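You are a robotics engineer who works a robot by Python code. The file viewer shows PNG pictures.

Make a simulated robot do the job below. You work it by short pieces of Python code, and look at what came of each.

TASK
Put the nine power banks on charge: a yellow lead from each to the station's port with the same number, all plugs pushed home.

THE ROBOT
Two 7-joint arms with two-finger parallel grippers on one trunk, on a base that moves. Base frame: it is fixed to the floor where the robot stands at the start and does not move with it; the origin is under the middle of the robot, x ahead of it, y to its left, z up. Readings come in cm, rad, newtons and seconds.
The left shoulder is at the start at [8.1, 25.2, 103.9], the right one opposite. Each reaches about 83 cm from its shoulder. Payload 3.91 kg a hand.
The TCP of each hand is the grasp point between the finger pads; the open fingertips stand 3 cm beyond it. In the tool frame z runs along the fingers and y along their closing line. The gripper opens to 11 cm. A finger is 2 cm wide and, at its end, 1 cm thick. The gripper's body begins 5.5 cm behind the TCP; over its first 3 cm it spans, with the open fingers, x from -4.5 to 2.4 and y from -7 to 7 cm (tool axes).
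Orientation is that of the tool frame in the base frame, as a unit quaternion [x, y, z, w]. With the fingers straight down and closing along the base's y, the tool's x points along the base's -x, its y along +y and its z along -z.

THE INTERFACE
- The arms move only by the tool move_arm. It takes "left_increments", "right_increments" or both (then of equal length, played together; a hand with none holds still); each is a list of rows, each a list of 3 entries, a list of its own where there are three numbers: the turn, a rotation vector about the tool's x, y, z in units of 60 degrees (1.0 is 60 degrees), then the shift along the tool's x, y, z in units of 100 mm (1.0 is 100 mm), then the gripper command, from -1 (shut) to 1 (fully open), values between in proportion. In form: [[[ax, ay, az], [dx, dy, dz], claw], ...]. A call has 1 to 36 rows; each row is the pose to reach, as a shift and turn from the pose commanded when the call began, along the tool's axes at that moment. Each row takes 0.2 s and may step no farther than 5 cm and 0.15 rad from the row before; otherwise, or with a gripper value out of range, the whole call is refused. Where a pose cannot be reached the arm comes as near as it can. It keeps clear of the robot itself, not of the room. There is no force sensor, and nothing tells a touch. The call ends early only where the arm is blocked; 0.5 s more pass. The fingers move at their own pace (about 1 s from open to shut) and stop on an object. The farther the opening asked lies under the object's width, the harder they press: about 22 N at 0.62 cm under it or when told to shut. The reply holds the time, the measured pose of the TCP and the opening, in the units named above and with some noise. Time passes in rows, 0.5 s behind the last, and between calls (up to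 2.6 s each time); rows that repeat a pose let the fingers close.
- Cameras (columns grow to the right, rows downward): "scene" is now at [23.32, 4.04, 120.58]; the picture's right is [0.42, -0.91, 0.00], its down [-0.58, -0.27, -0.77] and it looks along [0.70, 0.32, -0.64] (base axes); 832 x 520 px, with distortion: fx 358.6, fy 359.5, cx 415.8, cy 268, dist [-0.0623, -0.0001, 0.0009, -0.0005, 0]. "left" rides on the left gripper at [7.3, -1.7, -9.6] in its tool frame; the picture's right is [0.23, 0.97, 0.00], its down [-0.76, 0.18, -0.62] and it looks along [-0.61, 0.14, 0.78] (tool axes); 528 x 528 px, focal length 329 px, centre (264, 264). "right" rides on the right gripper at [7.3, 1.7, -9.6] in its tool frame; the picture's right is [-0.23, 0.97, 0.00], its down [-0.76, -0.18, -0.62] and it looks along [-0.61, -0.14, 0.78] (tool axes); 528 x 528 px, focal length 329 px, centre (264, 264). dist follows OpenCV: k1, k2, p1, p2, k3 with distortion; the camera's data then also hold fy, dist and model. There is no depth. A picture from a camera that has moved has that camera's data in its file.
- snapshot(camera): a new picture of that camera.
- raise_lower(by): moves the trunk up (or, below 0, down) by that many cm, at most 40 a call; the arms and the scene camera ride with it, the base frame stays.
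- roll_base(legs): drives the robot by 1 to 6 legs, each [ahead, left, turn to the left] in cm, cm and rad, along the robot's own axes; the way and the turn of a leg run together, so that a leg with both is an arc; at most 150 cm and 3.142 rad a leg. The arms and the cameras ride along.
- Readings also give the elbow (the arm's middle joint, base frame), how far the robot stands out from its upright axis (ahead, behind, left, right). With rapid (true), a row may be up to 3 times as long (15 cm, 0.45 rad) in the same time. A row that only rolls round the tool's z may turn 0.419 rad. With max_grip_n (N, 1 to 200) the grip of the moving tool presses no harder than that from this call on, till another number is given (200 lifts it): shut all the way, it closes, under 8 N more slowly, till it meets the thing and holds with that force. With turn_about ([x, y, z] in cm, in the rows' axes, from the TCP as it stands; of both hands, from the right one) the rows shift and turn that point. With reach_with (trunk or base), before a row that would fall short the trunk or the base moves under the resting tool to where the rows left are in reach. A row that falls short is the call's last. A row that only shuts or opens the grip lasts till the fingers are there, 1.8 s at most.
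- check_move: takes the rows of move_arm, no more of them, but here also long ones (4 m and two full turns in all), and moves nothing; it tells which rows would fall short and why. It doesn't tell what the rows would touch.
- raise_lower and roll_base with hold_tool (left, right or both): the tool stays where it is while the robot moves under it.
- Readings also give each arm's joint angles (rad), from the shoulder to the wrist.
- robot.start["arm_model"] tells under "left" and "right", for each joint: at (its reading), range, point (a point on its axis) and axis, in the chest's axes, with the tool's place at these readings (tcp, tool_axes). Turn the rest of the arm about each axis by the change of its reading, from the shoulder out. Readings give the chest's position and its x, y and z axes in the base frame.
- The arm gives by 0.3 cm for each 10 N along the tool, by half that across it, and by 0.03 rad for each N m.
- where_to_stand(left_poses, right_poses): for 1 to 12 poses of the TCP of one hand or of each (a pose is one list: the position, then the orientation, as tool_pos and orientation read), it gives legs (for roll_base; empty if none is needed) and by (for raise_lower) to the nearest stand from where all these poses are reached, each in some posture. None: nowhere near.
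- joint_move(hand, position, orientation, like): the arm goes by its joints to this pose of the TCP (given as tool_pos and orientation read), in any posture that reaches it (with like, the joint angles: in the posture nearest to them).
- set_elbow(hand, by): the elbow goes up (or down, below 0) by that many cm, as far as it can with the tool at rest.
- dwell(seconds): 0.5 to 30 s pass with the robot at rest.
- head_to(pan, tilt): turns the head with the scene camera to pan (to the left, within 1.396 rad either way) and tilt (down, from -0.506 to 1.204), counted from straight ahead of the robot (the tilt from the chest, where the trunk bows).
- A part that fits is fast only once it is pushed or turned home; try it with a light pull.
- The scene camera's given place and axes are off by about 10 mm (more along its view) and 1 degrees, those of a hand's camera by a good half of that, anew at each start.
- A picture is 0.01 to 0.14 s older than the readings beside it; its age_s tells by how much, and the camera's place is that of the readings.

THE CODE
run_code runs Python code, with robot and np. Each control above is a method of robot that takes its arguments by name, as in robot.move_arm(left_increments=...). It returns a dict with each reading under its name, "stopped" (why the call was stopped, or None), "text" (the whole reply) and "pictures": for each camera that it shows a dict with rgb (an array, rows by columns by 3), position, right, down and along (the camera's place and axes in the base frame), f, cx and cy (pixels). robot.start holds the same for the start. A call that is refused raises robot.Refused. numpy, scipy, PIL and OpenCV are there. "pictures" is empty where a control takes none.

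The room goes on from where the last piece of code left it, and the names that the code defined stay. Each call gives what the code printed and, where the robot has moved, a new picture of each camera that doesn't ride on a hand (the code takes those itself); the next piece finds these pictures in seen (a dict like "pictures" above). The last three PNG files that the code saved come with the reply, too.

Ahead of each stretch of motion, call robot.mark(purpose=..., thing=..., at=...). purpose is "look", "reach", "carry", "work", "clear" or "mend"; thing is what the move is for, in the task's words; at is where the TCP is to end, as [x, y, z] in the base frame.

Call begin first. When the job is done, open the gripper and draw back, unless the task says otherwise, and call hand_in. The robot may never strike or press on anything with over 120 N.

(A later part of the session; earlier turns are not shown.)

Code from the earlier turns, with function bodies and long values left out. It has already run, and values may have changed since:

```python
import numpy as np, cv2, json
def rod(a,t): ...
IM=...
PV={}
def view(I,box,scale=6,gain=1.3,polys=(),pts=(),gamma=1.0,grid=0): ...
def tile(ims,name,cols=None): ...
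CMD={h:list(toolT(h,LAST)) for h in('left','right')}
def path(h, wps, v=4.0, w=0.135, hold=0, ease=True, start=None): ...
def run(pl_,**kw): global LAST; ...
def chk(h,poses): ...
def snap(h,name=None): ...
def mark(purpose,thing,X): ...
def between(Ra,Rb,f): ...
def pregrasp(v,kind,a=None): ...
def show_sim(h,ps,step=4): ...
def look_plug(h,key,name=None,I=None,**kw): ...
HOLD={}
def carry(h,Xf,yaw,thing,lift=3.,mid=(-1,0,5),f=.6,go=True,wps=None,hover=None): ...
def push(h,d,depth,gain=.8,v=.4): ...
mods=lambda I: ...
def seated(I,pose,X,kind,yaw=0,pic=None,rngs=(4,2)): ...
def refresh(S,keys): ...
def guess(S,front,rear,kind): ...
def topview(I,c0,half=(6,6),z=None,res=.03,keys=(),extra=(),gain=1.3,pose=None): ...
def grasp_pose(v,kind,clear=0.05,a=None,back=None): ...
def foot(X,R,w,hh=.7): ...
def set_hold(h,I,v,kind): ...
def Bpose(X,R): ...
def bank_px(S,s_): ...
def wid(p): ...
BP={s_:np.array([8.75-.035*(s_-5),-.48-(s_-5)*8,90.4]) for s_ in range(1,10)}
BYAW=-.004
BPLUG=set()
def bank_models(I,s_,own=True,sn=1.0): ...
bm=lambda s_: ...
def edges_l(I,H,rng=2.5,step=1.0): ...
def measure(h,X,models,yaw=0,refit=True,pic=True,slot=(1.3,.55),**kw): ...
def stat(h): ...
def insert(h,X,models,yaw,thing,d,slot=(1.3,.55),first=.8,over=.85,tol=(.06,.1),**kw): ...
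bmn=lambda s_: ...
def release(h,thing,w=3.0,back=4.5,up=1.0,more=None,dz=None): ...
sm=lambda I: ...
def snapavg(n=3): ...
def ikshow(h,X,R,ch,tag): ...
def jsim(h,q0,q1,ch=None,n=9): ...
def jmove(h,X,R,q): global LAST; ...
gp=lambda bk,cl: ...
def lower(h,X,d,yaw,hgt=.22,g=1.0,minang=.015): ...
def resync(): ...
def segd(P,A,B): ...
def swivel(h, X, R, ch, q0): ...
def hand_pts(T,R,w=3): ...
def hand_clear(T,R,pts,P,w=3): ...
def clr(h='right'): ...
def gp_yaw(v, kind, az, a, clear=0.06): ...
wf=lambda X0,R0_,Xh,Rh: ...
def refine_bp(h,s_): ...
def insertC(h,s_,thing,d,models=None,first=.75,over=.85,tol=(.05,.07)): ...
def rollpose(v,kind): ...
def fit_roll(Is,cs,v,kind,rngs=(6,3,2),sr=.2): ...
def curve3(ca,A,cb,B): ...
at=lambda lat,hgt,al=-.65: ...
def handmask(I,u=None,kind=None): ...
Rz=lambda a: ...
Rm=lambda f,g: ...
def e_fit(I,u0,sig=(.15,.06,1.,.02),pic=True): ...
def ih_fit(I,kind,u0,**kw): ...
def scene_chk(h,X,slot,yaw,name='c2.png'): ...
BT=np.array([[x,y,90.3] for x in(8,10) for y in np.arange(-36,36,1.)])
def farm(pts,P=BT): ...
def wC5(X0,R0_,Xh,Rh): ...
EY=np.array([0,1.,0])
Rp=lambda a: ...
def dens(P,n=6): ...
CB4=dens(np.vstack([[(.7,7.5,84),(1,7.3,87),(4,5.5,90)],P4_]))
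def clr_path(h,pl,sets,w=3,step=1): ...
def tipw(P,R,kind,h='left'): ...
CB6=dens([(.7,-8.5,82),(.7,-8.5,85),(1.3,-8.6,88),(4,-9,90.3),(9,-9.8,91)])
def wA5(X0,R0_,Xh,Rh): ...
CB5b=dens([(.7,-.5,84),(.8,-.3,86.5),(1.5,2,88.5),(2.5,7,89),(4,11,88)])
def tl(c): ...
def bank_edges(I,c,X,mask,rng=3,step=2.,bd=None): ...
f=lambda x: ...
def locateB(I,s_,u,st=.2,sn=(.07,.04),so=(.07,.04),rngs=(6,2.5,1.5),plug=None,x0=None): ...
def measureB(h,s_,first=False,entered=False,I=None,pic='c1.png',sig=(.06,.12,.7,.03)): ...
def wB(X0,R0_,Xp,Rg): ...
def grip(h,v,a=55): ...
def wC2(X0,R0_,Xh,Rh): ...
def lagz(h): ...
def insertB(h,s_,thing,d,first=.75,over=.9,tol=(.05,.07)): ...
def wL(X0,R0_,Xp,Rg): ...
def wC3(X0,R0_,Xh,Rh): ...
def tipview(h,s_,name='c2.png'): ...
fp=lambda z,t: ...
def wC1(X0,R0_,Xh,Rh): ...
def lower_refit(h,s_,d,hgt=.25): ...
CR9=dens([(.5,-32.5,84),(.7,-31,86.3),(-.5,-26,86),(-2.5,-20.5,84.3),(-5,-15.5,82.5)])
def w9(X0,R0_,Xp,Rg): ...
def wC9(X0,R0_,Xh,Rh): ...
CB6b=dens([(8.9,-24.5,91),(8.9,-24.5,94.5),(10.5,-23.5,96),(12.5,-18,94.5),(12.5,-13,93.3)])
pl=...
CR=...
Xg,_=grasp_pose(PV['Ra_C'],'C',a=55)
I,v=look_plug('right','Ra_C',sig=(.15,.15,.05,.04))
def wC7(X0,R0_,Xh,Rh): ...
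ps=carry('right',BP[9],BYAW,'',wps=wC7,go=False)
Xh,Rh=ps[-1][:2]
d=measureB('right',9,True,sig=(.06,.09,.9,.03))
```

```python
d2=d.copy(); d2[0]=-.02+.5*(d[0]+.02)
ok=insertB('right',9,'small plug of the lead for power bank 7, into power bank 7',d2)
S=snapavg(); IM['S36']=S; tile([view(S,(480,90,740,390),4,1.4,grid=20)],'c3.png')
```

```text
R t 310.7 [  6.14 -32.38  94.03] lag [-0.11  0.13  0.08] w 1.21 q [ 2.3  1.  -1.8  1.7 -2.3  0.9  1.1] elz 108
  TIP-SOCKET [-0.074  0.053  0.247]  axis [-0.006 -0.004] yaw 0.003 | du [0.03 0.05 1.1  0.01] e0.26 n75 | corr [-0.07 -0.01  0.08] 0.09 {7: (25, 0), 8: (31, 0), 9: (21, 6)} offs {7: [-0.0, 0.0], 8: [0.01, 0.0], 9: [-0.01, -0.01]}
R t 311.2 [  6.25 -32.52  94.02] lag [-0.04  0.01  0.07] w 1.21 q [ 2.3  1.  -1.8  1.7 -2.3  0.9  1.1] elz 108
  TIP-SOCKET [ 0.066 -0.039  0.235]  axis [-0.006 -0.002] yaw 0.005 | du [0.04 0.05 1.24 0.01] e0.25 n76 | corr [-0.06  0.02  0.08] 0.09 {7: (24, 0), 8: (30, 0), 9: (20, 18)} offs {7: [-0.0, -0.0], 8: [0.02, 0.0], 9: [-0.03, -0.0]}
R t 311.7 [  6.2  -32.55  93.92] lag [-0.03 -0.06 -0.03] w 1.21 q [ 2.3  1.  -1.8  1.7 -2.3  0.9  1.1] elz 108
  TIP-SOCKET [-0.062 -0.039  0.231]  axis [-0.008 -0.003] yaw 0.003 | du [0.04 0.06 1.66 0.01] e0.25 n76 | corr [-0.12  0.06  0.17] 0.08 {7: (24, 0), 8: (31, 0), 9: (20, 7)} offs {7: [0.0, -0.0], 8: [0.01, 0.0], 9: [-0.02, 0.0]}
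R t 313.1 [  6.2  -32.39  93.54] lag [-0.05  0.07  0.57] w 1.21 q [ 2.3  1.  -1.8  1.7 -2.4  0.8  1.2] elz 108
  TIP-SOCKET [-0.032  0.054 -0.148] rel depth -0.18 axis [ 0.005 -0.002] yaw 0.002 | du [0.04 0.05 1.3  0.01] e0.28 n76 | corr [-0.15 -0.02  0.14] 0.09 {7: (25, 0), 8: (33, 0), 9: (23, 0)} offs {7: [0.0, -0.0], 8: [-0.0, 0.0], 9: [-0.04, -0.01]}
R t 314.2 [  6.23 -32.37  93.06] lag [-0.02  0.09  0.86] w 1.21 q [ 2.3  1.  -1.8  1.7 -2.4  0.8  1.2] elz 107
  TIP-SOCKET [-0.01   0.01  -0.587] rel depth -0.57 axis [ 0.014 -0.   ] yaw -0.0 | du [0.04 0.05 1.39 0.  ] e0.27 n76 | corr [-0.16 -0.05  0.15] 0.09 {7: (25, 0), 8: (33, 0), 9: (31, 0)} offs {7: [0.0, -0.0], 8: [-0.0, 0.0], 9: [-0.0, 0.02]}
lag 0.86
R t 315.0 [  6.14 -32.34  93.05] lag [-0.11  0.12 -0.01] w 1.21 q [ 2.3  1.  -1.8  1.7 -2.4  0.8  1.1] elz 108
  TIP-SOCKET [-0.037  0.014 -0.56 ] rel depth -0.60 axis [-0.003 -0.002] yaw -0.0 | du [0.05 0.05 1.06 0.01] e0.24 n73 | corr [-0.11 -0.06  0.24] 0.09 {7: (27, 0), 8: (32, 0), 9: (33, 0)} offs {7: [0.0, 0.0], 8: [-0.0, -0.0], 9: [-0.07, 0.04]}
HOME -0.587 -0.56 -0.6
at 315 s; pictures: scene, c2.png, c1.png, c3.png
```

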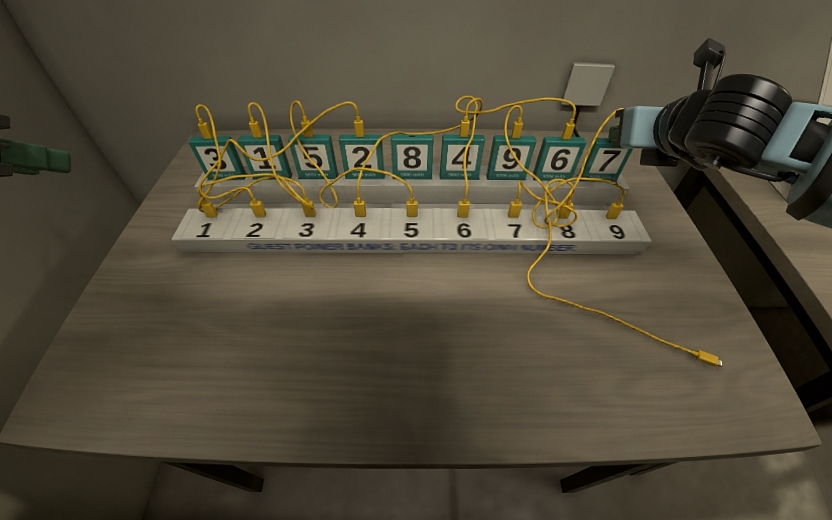

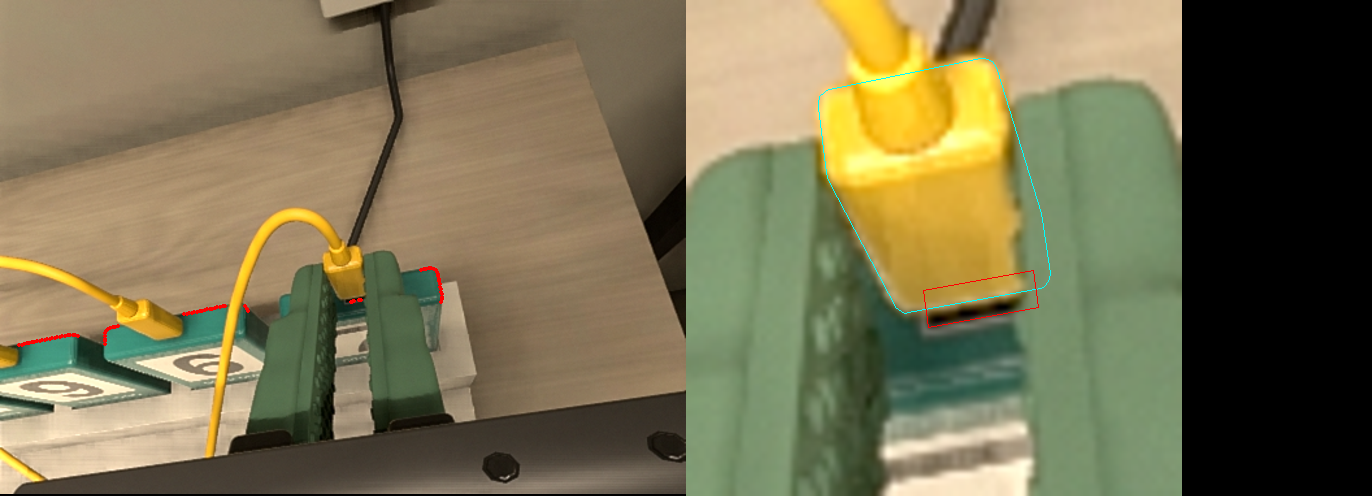

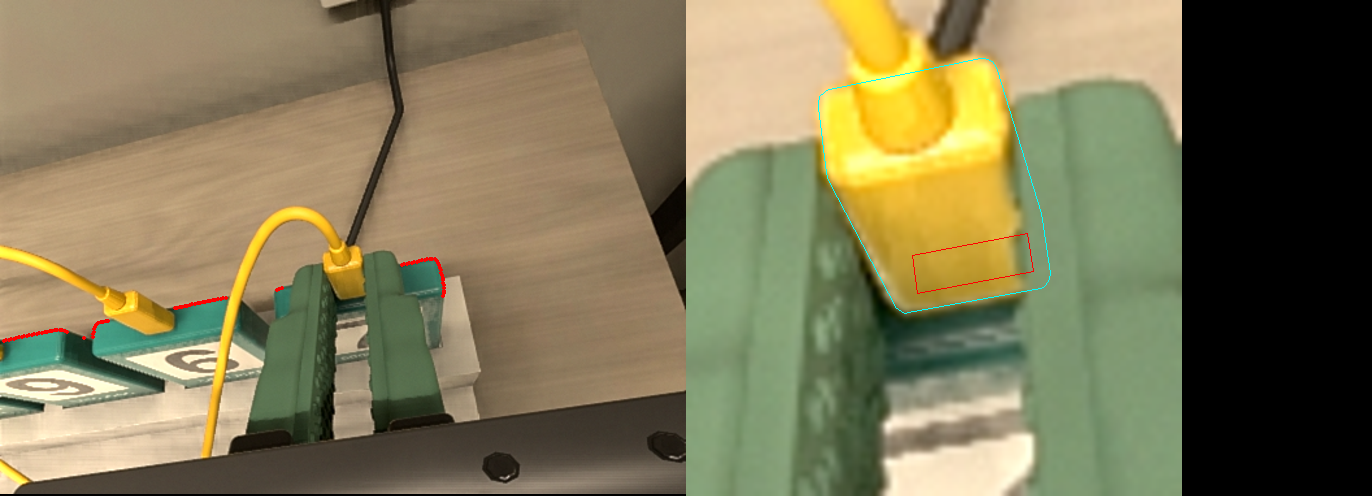

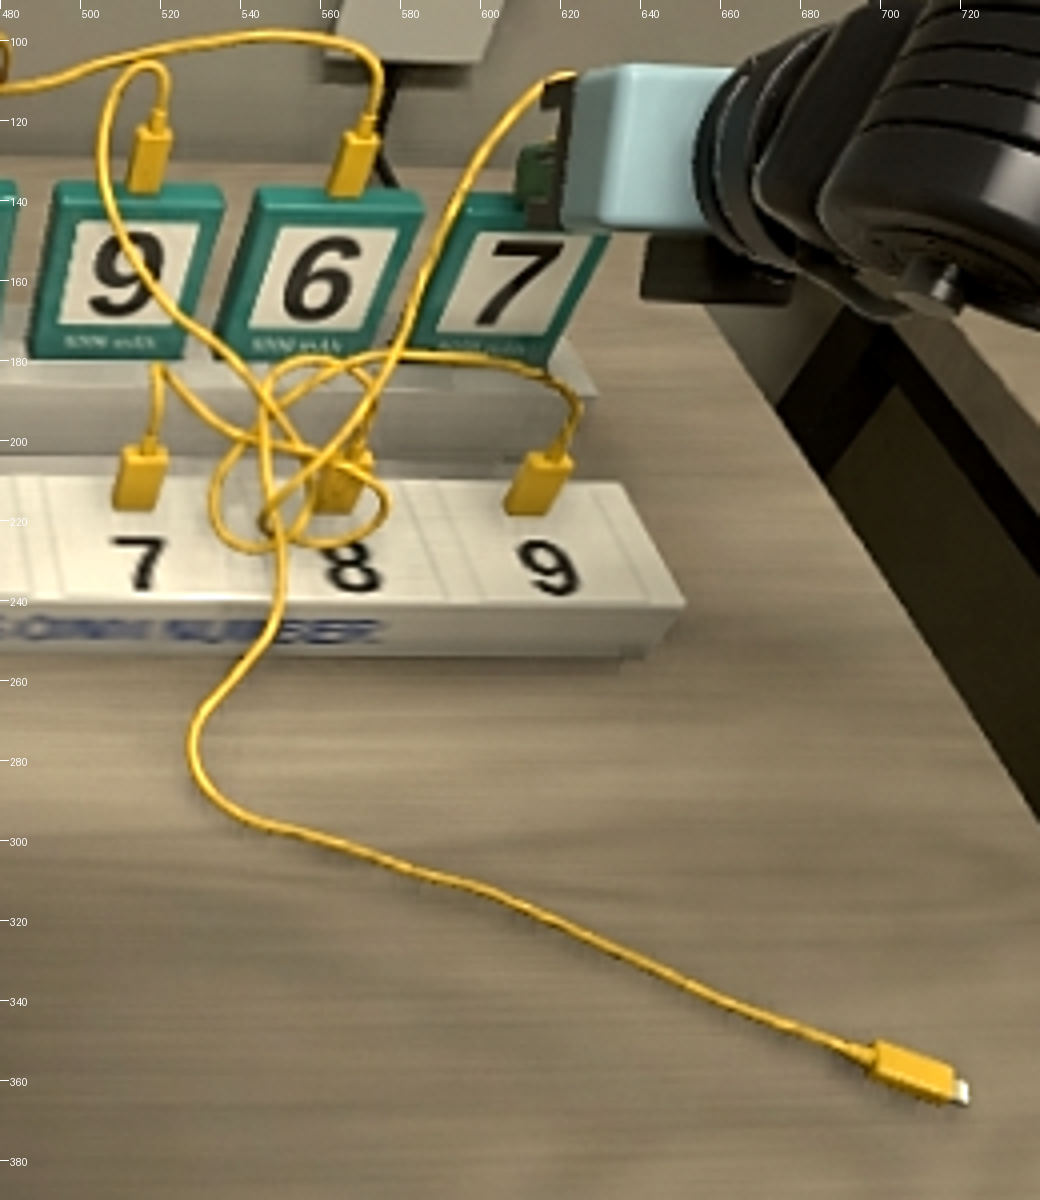

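```python
BPLUG.add(9); refresh(IM['S36'],['Rc_C'])
X,R=CMD['right']; Xp,Rg=pregrasp(PV['Rc_C'],'C',55); X2=X-4.5*R[:,2]+[0,0,1.]; Xg,_=grasp_pose(PV['Rc_C'],'C',a=55)
pl=path('right',[(np.array([-6.,-34,98.]),between(R,Rg,.2),2.8),(np.array([-15.5,-36,94.]),between(R,Rg,.62),2.8),(Xp+[.5,0,3],between(R,Rg,.96),2.8),(Xp,Rg,2.8)],start=(X2,R,2.8))
pa=[(X,R,2.8)]+path('right',[(X-2.2*R[:,2]+[0,0,.2],R,2.8),(X2,R,2.8)],v=2.8,start=(X,R,2.8)); show_sim('right',pa+pl+[(Xg,Rg,2.8)])
CR7=dens([(9,-32.5,91),(9,-32.5,95),(9,-30,95.5),(5,-27,92),(0,-24,88),(-5,-21,86),(-7,-23,86)]); clr_path('right',pl+[(Xg,Rg,2.8)],[CR7,CR9],step=3)
if 'every row' in chk('right',pa+pl+[(Xg,Rg,2.8)]):
    release('right','small plug of the lead for power bank 7',w=2.8,dz=0); IM['R37']=snap('right')
    mark('reach','small plug of the lead for power bank 8',Xg); run({'right':pl}); I,v=look_plug('right','Rc_C',sig=(.15,.15,.05,.04))
```

```text
Rc_C [-22.877 -40.38   -1.987] -> [-22.926 -40.375  -2.035] 0.37 39
rows 22 max err 0.0 min margin 0.12 max dq 0.13 end q [ 2.36  0.96 -2.08  2.02 -1.65  1.83 -0.07] el [-34. -51. 107.] wr [-17. -28.  97.] | every row is in reach
[ -1.7 -33.2  97.6] [ 2.2  1.1 -1.5  2.  -2.1  1.2  0.8] elz 106 [np.float64(6.5), np.float64(8.4)] maxx 1.4 minz 94.6
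[ -8.8 -34.6  97.6] [ 2.2  1.2 -1.4  2.  -1.8  1.5  0.5] elz 106 [np.float64(12.3), np.float64(11.8)] maxx -3.9 minz 94.1
[-13.5 -35.6  95.4] [ 2.3  1.2 -1.5  2.  -1.7  1.7  0.3] elz 108 [np.float64(13.2), np.float64(14.7)] maxx -5.5 minz 91.7
[-17.5 -36.5  92.5] [ 2.5  1.1 -1.8  2.  -1.6  1.8  0.1] elz 110 [np.float64(13.6), np.float64(15.5)] maxx -7.8 minz 89.0
[-20.7 -37.2  88.1] [ 2.5  1.  -2.   2.  -1.5  1.9 -0.1] elz 111 [np.float64(7.7), np.float64(11.8)] maxx -10.2 minz 84.9
[-21.6 -37.8  81.2] [ 2.4  1.  -2.1  2.  -1.7  1.8 -0.1] elz 107 [np.float64(5.2), np.float64(10.3)] maxx -11.4 minz 78.1
R t 316.7 [  2.52 -32.45  96.67] lag [-0.04 -0.01  0.04] w 2.82 q [ 2.4  1.  -1.8  1.9 -2.3  1.   1.1] elz 109
R t 320.4 [-21.54 -37.15  84.63] lag [-0.22  0.03 -0.01] w 2.82 q [ 2.4  1.  -2.1  2.  -1.6  1.9 -0.1] elz 109
Rc_C prior [-22.926 -40.375  -2.035] hand [-22.879 -40.334  -2.002   0.015] med 0.28 94
at 320 s; pictures: scene, c1.png
```

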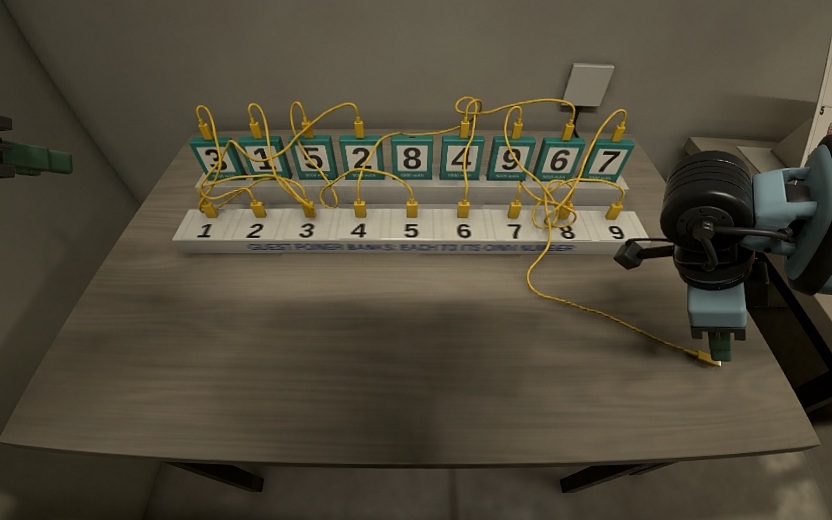

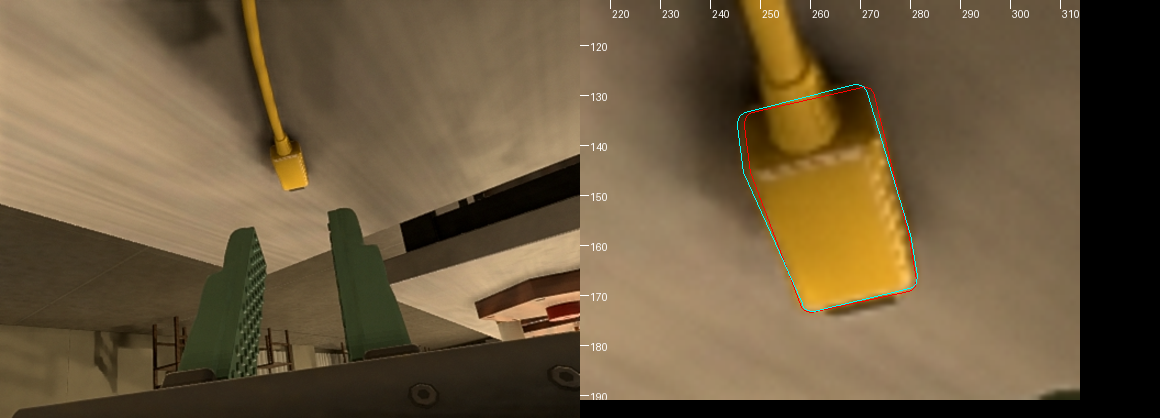

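```python
grip('right',v,a=55)
def wC8(X0,R0_,Xh,Rh):
    b=lambda f:between(R0_,Rh,f); t=lambda P,f:(tipw(P,b(f),'C','right'),b(f),None)
    return [(X0+[.2,.5,3.5],R0_,None),t((-20,-33,88),.25),t((-14,-20,94.5),.55),t((-5,-7.5,96),.8),t((5,-1.5,94.3),.96)]
ps=carry('right',BP[5],BYAW,'',wps=wC8,go=False); clr_path('right',ps,[BT,CR7,CR,CB6,CB4,CB5b],w=1.2,step=2)
Xh,Rh=ps[-1][:2]; print(chk('right',ps+[(Xh-[0,0,3.2],rod(EY,-.08)@Rh,0)]))
```

```text
R t 322.1 [-21.46 -37.78  81.3 ] lag [ 0.1  -0.06  0.11] w 1.18 q [ 2.4  0.9 -2.1  2.  -1.7  1.8 -0.1] elz 108
in hand [ 3.144 -2.593 54.926  0.   ] lateral -0.22
rows 20 max err 0.0 min margin 0.15 max dq 0.12 end q [ 2.34  0.17 -1.81  1.44 -2.32  1.19  1.52] el [-22. -28. 111.] wr [ -9.  -0. 106.] | every row is in reach
[-21.3 -37.   85.5] [ 2.5  1.  -2.1  2.1 -1.6  1.9 -0.1] elz 110 [np.float64(19.5), np.float64(6.3), np.float64(8.4), np.float64(20.7), np.float64(33.7), np.float64(27.5)] maxx -11.3 minz 82.4
[-20.1 -33.7  89.6] [ 2.5  1.  -1.9  2.1 -1.5  1.8  0.1] elz 111 [np.float64(19.1), np.float64(9.1), np.float64(11.4), np.float64(20.9), np.float64(32.6), np.float64(27.4)] maxx -10.1 minz 86.2
[-18.7 -29.6  92.9] [ 2.5  1.  -1.8  2.1 -1.5  1.8  0.3] elz 112 [np.float64(19.9), np.float64(13.1), np.float64(15.2), np.float64(20.9), np.float64(31.0), np.float64(26.3)] maxx -9.2 minz 89.3
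[-16.8 -24.6  96.5] [ 2.5  0.9 -1.7  2.1 -1.5  1.7  0.5] elz 113 [np.float64(22.6), np.float64(11.3), np.float64(13.4), np.float64(22.1), np.float64(29.5), np.float64(26.3)] maxx -8.2 minz 93.0
[-14.5 -19.2  98.9] [ 2.5  0.8 -1.6  2.1 -1.6  1.6  0.8] elz 114 [np.float64(20.8), np.float64(12.0), np.float64(13.3), np.float64(19.0), np.float64(28.5), np.float64(24.1)] maxx -7.3 minz 95.2
[-11.4 -13.3  99.8] [ 2.5  0.6 -1.6  2.  -1.8  1.6  1. ] elz 114 [np.float64(18.2), np.float64(13.3), np.float64(13.1), np.float64(14.7), np.float64(22.8), np.float64(18.6)] maxx -6.0 minz 96.2
[ -7.4  -7.9 100.2] [ 2.4  0.5 -1.6  1.9 -1.9  1.5  1.2] elz 114 [np.float64(15.0), np.float64(15.9), np.float64(13.7), np.float64(11.9), np.float64(16.6), np.float64(13.9)] maxx -4.2 minz 96.8
[-2.2 -3.7 99.5] [ 2.4  0.3 -1.6  1.8 -2.1  1.4  1.3] elz 113 [np.float64(10.7), np.float64(19.2), np.float64(12.4), np.float64(8.6), np.float64(10.9), np.float64(9.2)] maxx 0.9 minz 96.4
[ 3.6 -1.1 97.3] [ 2.4  0.2 -1.7  1.5 -2.3  1.3  1.5] elz 112 [np.float64(5.1), np.float64(19.4), np.float64(11.7), np.float64(7.4), np.float64(5.5), np.float64(7.3)] maxx 6.7 minz 94.7
[ 6.3 -0.5 95.3] [ 2.3  0.2 -1.8  1.4 -2.3  1.2  1.5] elz 111 [np.float64(2.5), np.float64(19.0), np.float64(11.6), np.float64(7.3), np.float64(2.9), np.float64(6.7)] maxx 9.3 minz 92.8
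every row is in reach
at 322 s; pictures: scene, c1.png
```

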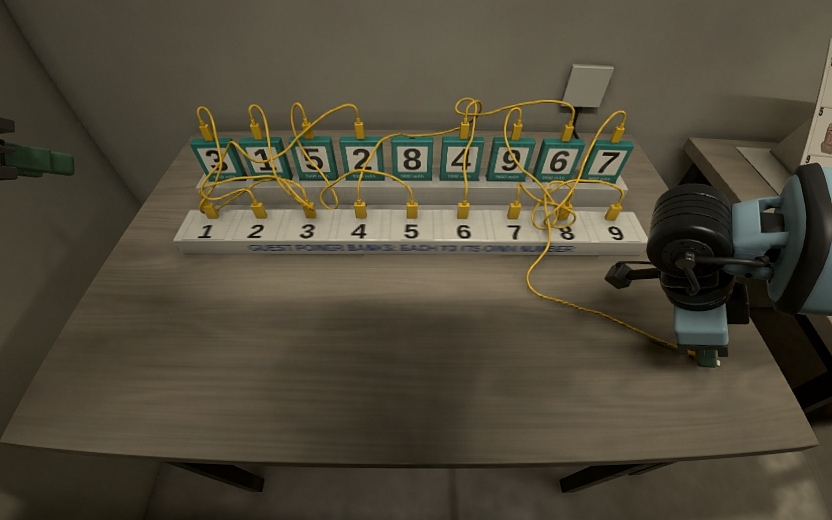

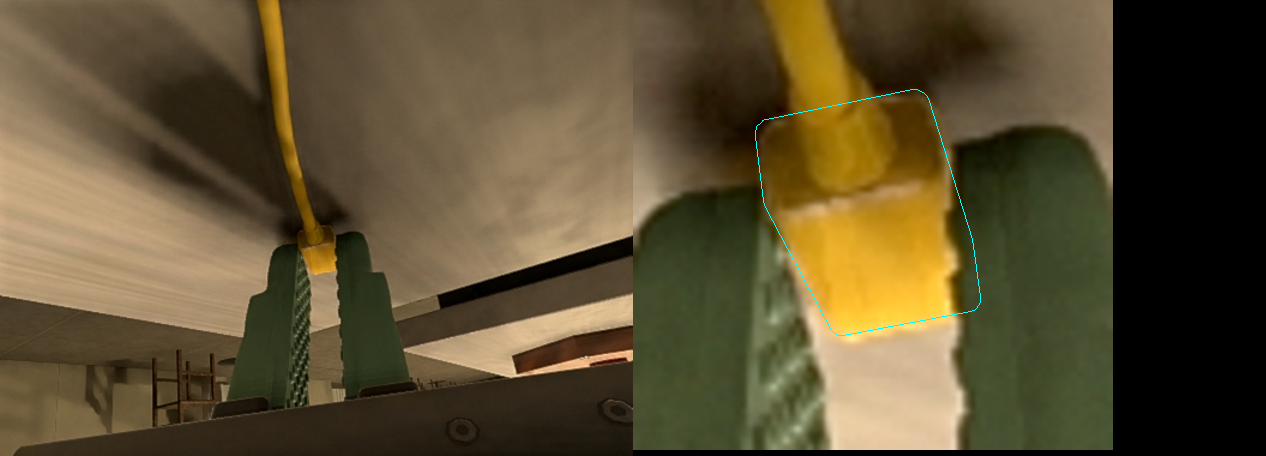

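```python
HOLD['right']['u']=HOLD['right']['u']+[0,.04,0,0]
carry('right',BP[5],BYAW,'small plug of the lead for power bank 8',wps=wC8)
d=measureB('right',5,True,sig=(.06,.09,.9,.03)); H=HOLD['right']; ims=[]
for s_ in(4,6):
    x,im=seated(H['Il'],H['pose'],BP[s_],'C',BYAW); print(s_,x); ims.append(im)
tile(ims,'c2.png')
```

```text
rows 20 max err 0.0 min margin 0.15 max dq 0.12 end q [ 2.34  0.17 -1.81  1.43 -2.32  1.19  1.52] el [-22. -28. 111.] wr [ -9.  -0. 106.] | every row is in reach
R t 326.6 [ 6.51 -0.3  95.36] lag [0.19 0.17 0.05] w 1.18 q [ 2.4  0.2 -1.8  1.4 -2.3  1.2  1.5] elz 111
  TIP-SOCKET [-0.009  0.148  1.589]  axis [-0.012  0.001] yaw -0.004 | du [ 0.04  0.02  0.8  -0.  ] e0.51 n67 | corr [-0.26 -0.04  0.07] 0.1 {3: (27, 0), 4: (36, 0), 5: (20, 16), 6: (46, 0)} offs {3: [-0.02, -0.01], 4: [0.01, 0.03], 5: [0.03, -0.02], 6: [0.01, 0.01]}
4 [ 0.01  -0.001  0.029]
6 [-0.003  0.016  0.111]
at 327 s; pictures: scene, c1.png, c2.png
```

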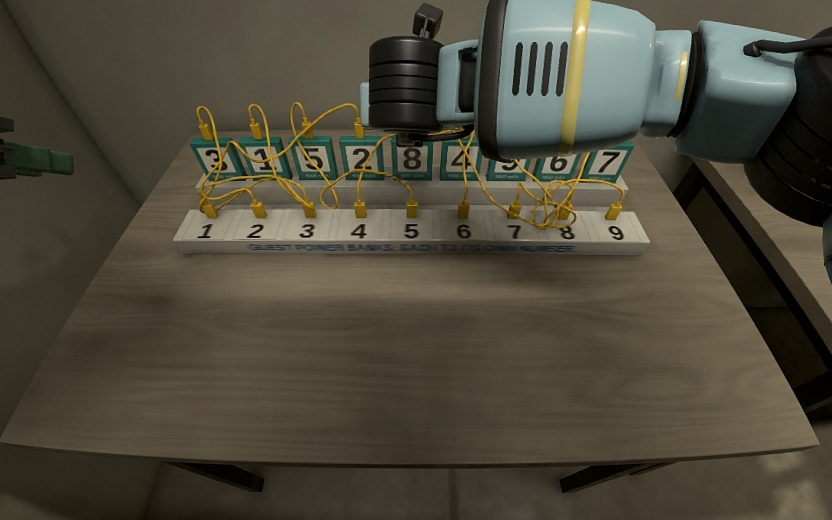

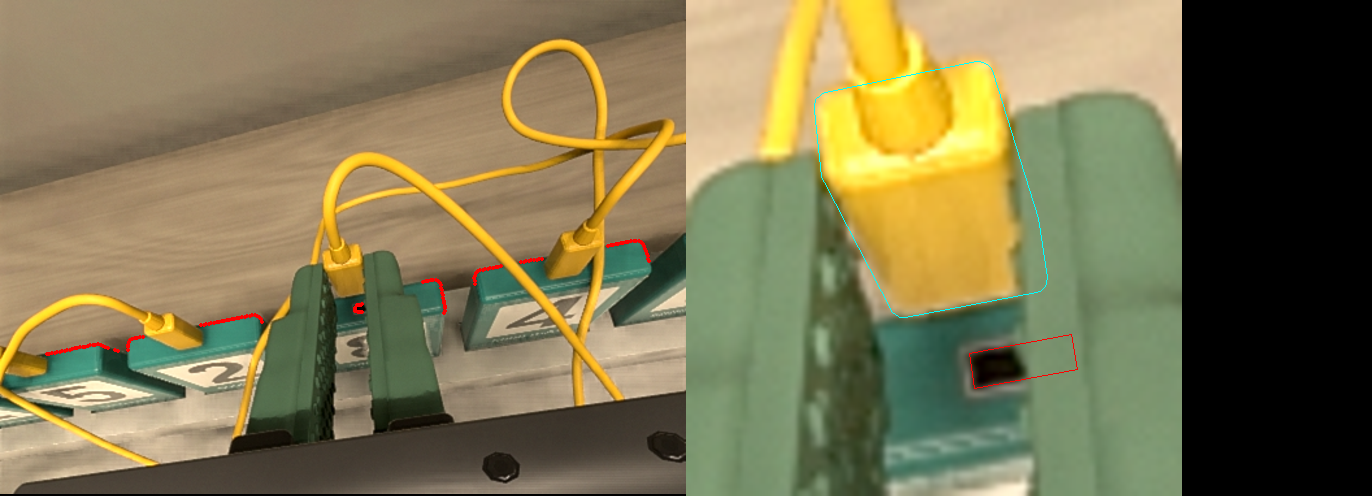

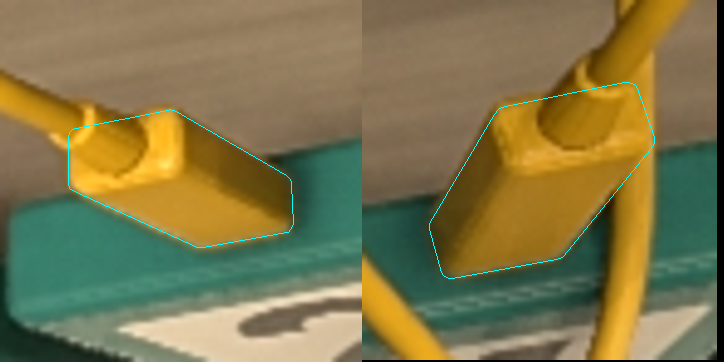

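```python
ok=insertB('right',5,'small plug of the lead for power bank 8, into power bank 8',d,tol=(.06,.08))
```

```text
R t 327.9 [ 6.28 -0.5  93.95] lag [-0.02  0.07  0.01] w 1.18 q [ 2.3  0.2 -1.9  1.4 -2.3  1.2  1.6] elz 111
  TIP-SOCKET [-0.07  -0.043  0.243]  axis [-0.012 -0.001] yaw -0.003 | du [0.07 0.01 0.72 0.01] e0.36 n76 | corr [-0.09 -0.02  0.13] 0.09 {3: (30, 0), 4: (38, 0), 5: (20, 0), 6: (49, 0)} offs {3: [-0.0, 0.0], 4: [-0.0, 0.0], 5: [-0.0, -0.0], 6: [-0.0, 0.0]}
R t 329.0 [ 6.19 -0.37 93.38] lag [-0.14  0.16  0.43] w 1.18 q [ 2.3  0.2 -1.9  1.4 -2.4  1.2  1.6] elz 110
  TIP-SOCKET [-0.07   0.003 -0.218] rel depth -0.33 axis [ 0.001 -0.   ] yaw -0.004 | du [0.08 0.01 0.99 0.01] e0.30 n76 | corr [-0.06 -0.1   0.21] 0.09 {3: (29, 0), 4: (39, 0), 5: (25, 0), 6: (50, 0)} offs {3: [0.0, 0.0], 4: [0.0, -0.0], 5: [-0.01, 0.0], 6: [-0.0, 0.0]}
R t 329.9 [ 6.27 -0.5  93.04] lag [-0.07  0.03  0.86] w 1.18 q [ 2.3  0.2 -1.9  1.4 -2.4  1.2  1.6] elz 110
  TIP-SOCKET [-0.064  0.02  -0.567] rel depth -0.66 axis [0.009 0.   ] yaw -0.004 | du [ 0.09 -0.01  0.54  0.01] e0.25 n77 | corr [-0.15  0.04  0.18] 0.1 {3: (31, 0), 4: (40, 0), 5: (34, 0), 6: (53, 0)} offs {3: [0.0, 0.0], 4: [0.0, -0.0], 5: [-0.0, 0.0], 6: [0.0, -0.0]}
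lag 0.86
R t 330.5 [ 6.3  -0.48 93.12] lag [-0.03  0.05  0.08] w 1.18 q [ 2.3  0.2 -1.9  1.4 -2.4  1.2  1.6] elz 110
  TIP-SOCKET [-0.069  0.021 -0.567] rel depth -0.68 axis [-0.01  -0.001] yaw -0.003 | du [ 0.08 -0.    0.58  0.01] e0.26 n77 | corr [-0.15  0.02  0.16] 0.11 {3: (29, 0), 4: (39, 0), 5: (37, 0), 6: (52, 0)} offs {3: [-0.0, -0.0], 4: [0.0, 0.0], 5: [-0.04, -0.0], 6: [0.0, 0.0]}
HOME -0.567 -0.567 -0.68
at 331 s; pictures: scene, c2.png, c1.png
```

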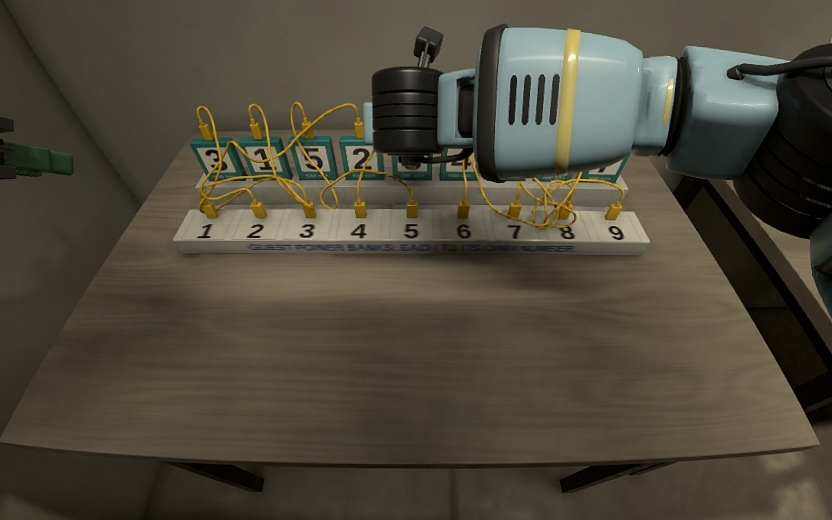

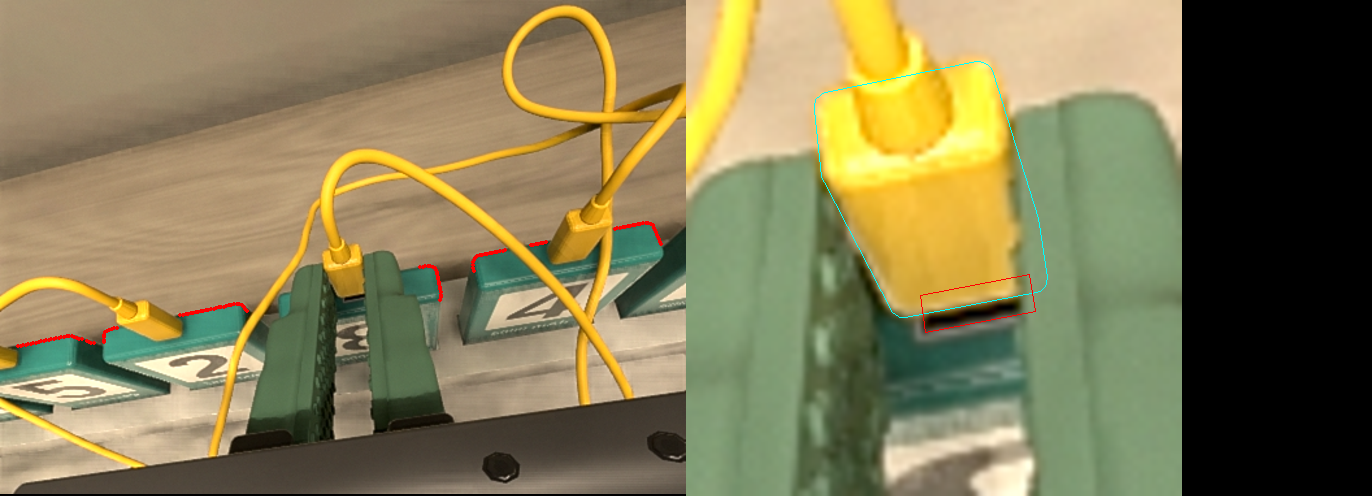

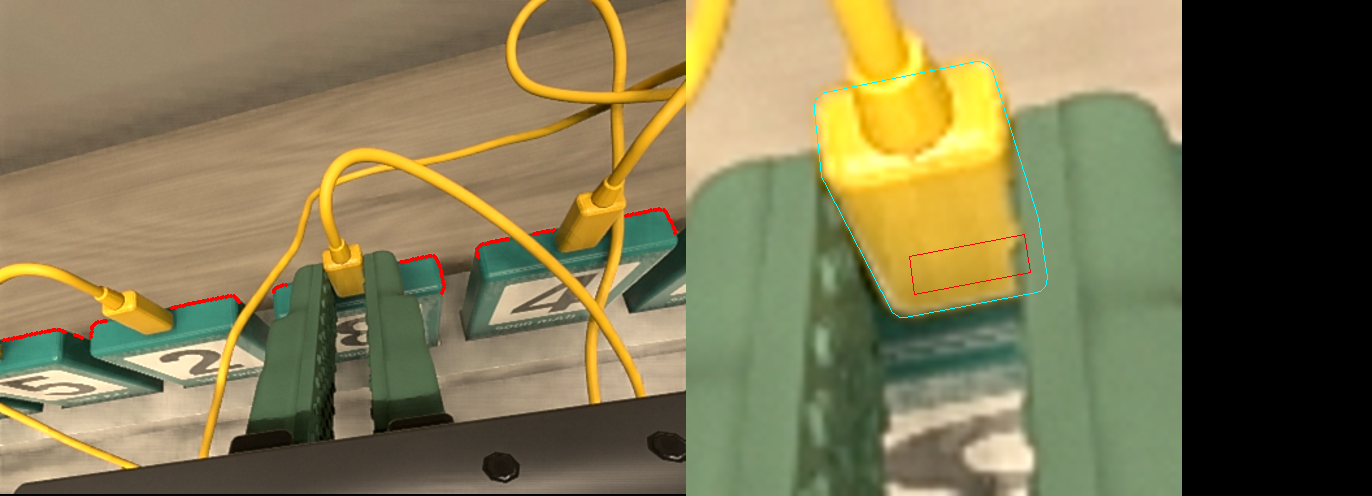

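```python
BPLUG.add(5); X,R=CMD['right']
more=[(np.array([-6.,-3,100.5]),rod(EY,.05)@R,3.),(np.array([-13.,-30,103.]),rod(EY,.12)@R,4.)]
pp=path('right',[(X-2.2*R[:,2]+[0,0,.2],R,2.8),(X-4.5*R[:,2]+[0,0,1.],R,2.8)]+more,v=2.8,start=(X,R,2.8)); show_sim('right',pp)
if 'every row' in chk('right',pp):
    release('right','small plug of the lead for power bank 8',w=2.8,more=more,dz=0)
    S=snapavg(6); IM['S38']=S; I=snap('right','R38'); tile([view(S,(170,80,430,250),7,1.3)],'c1.png'); tile([view(S,(400,80,660,250),7,1.3)],'c2.png'); tile([view(I,(0,0,528,380),3,1.2)],'c3.png')
```

```text
rows 18 max err 0.0 min margin 0.15 max dq 0.09 end q [ 2.24  1.24 -1.26  2.35 -2.03  1.45  1.11] el [-41. -56. 107.] wr [-27. -30. 116.] | every row is in reach
R t 335.2 [-12.91 -29.89 102.93] lag [ 0.09  0.11 -0.07] w 3.94 q [ 2.6  1.2 -1.7  2.3 -2.   1.3  1.2] elz 110
at 335 s; pictures: scene, c1.png, c2.png, c3.png
```

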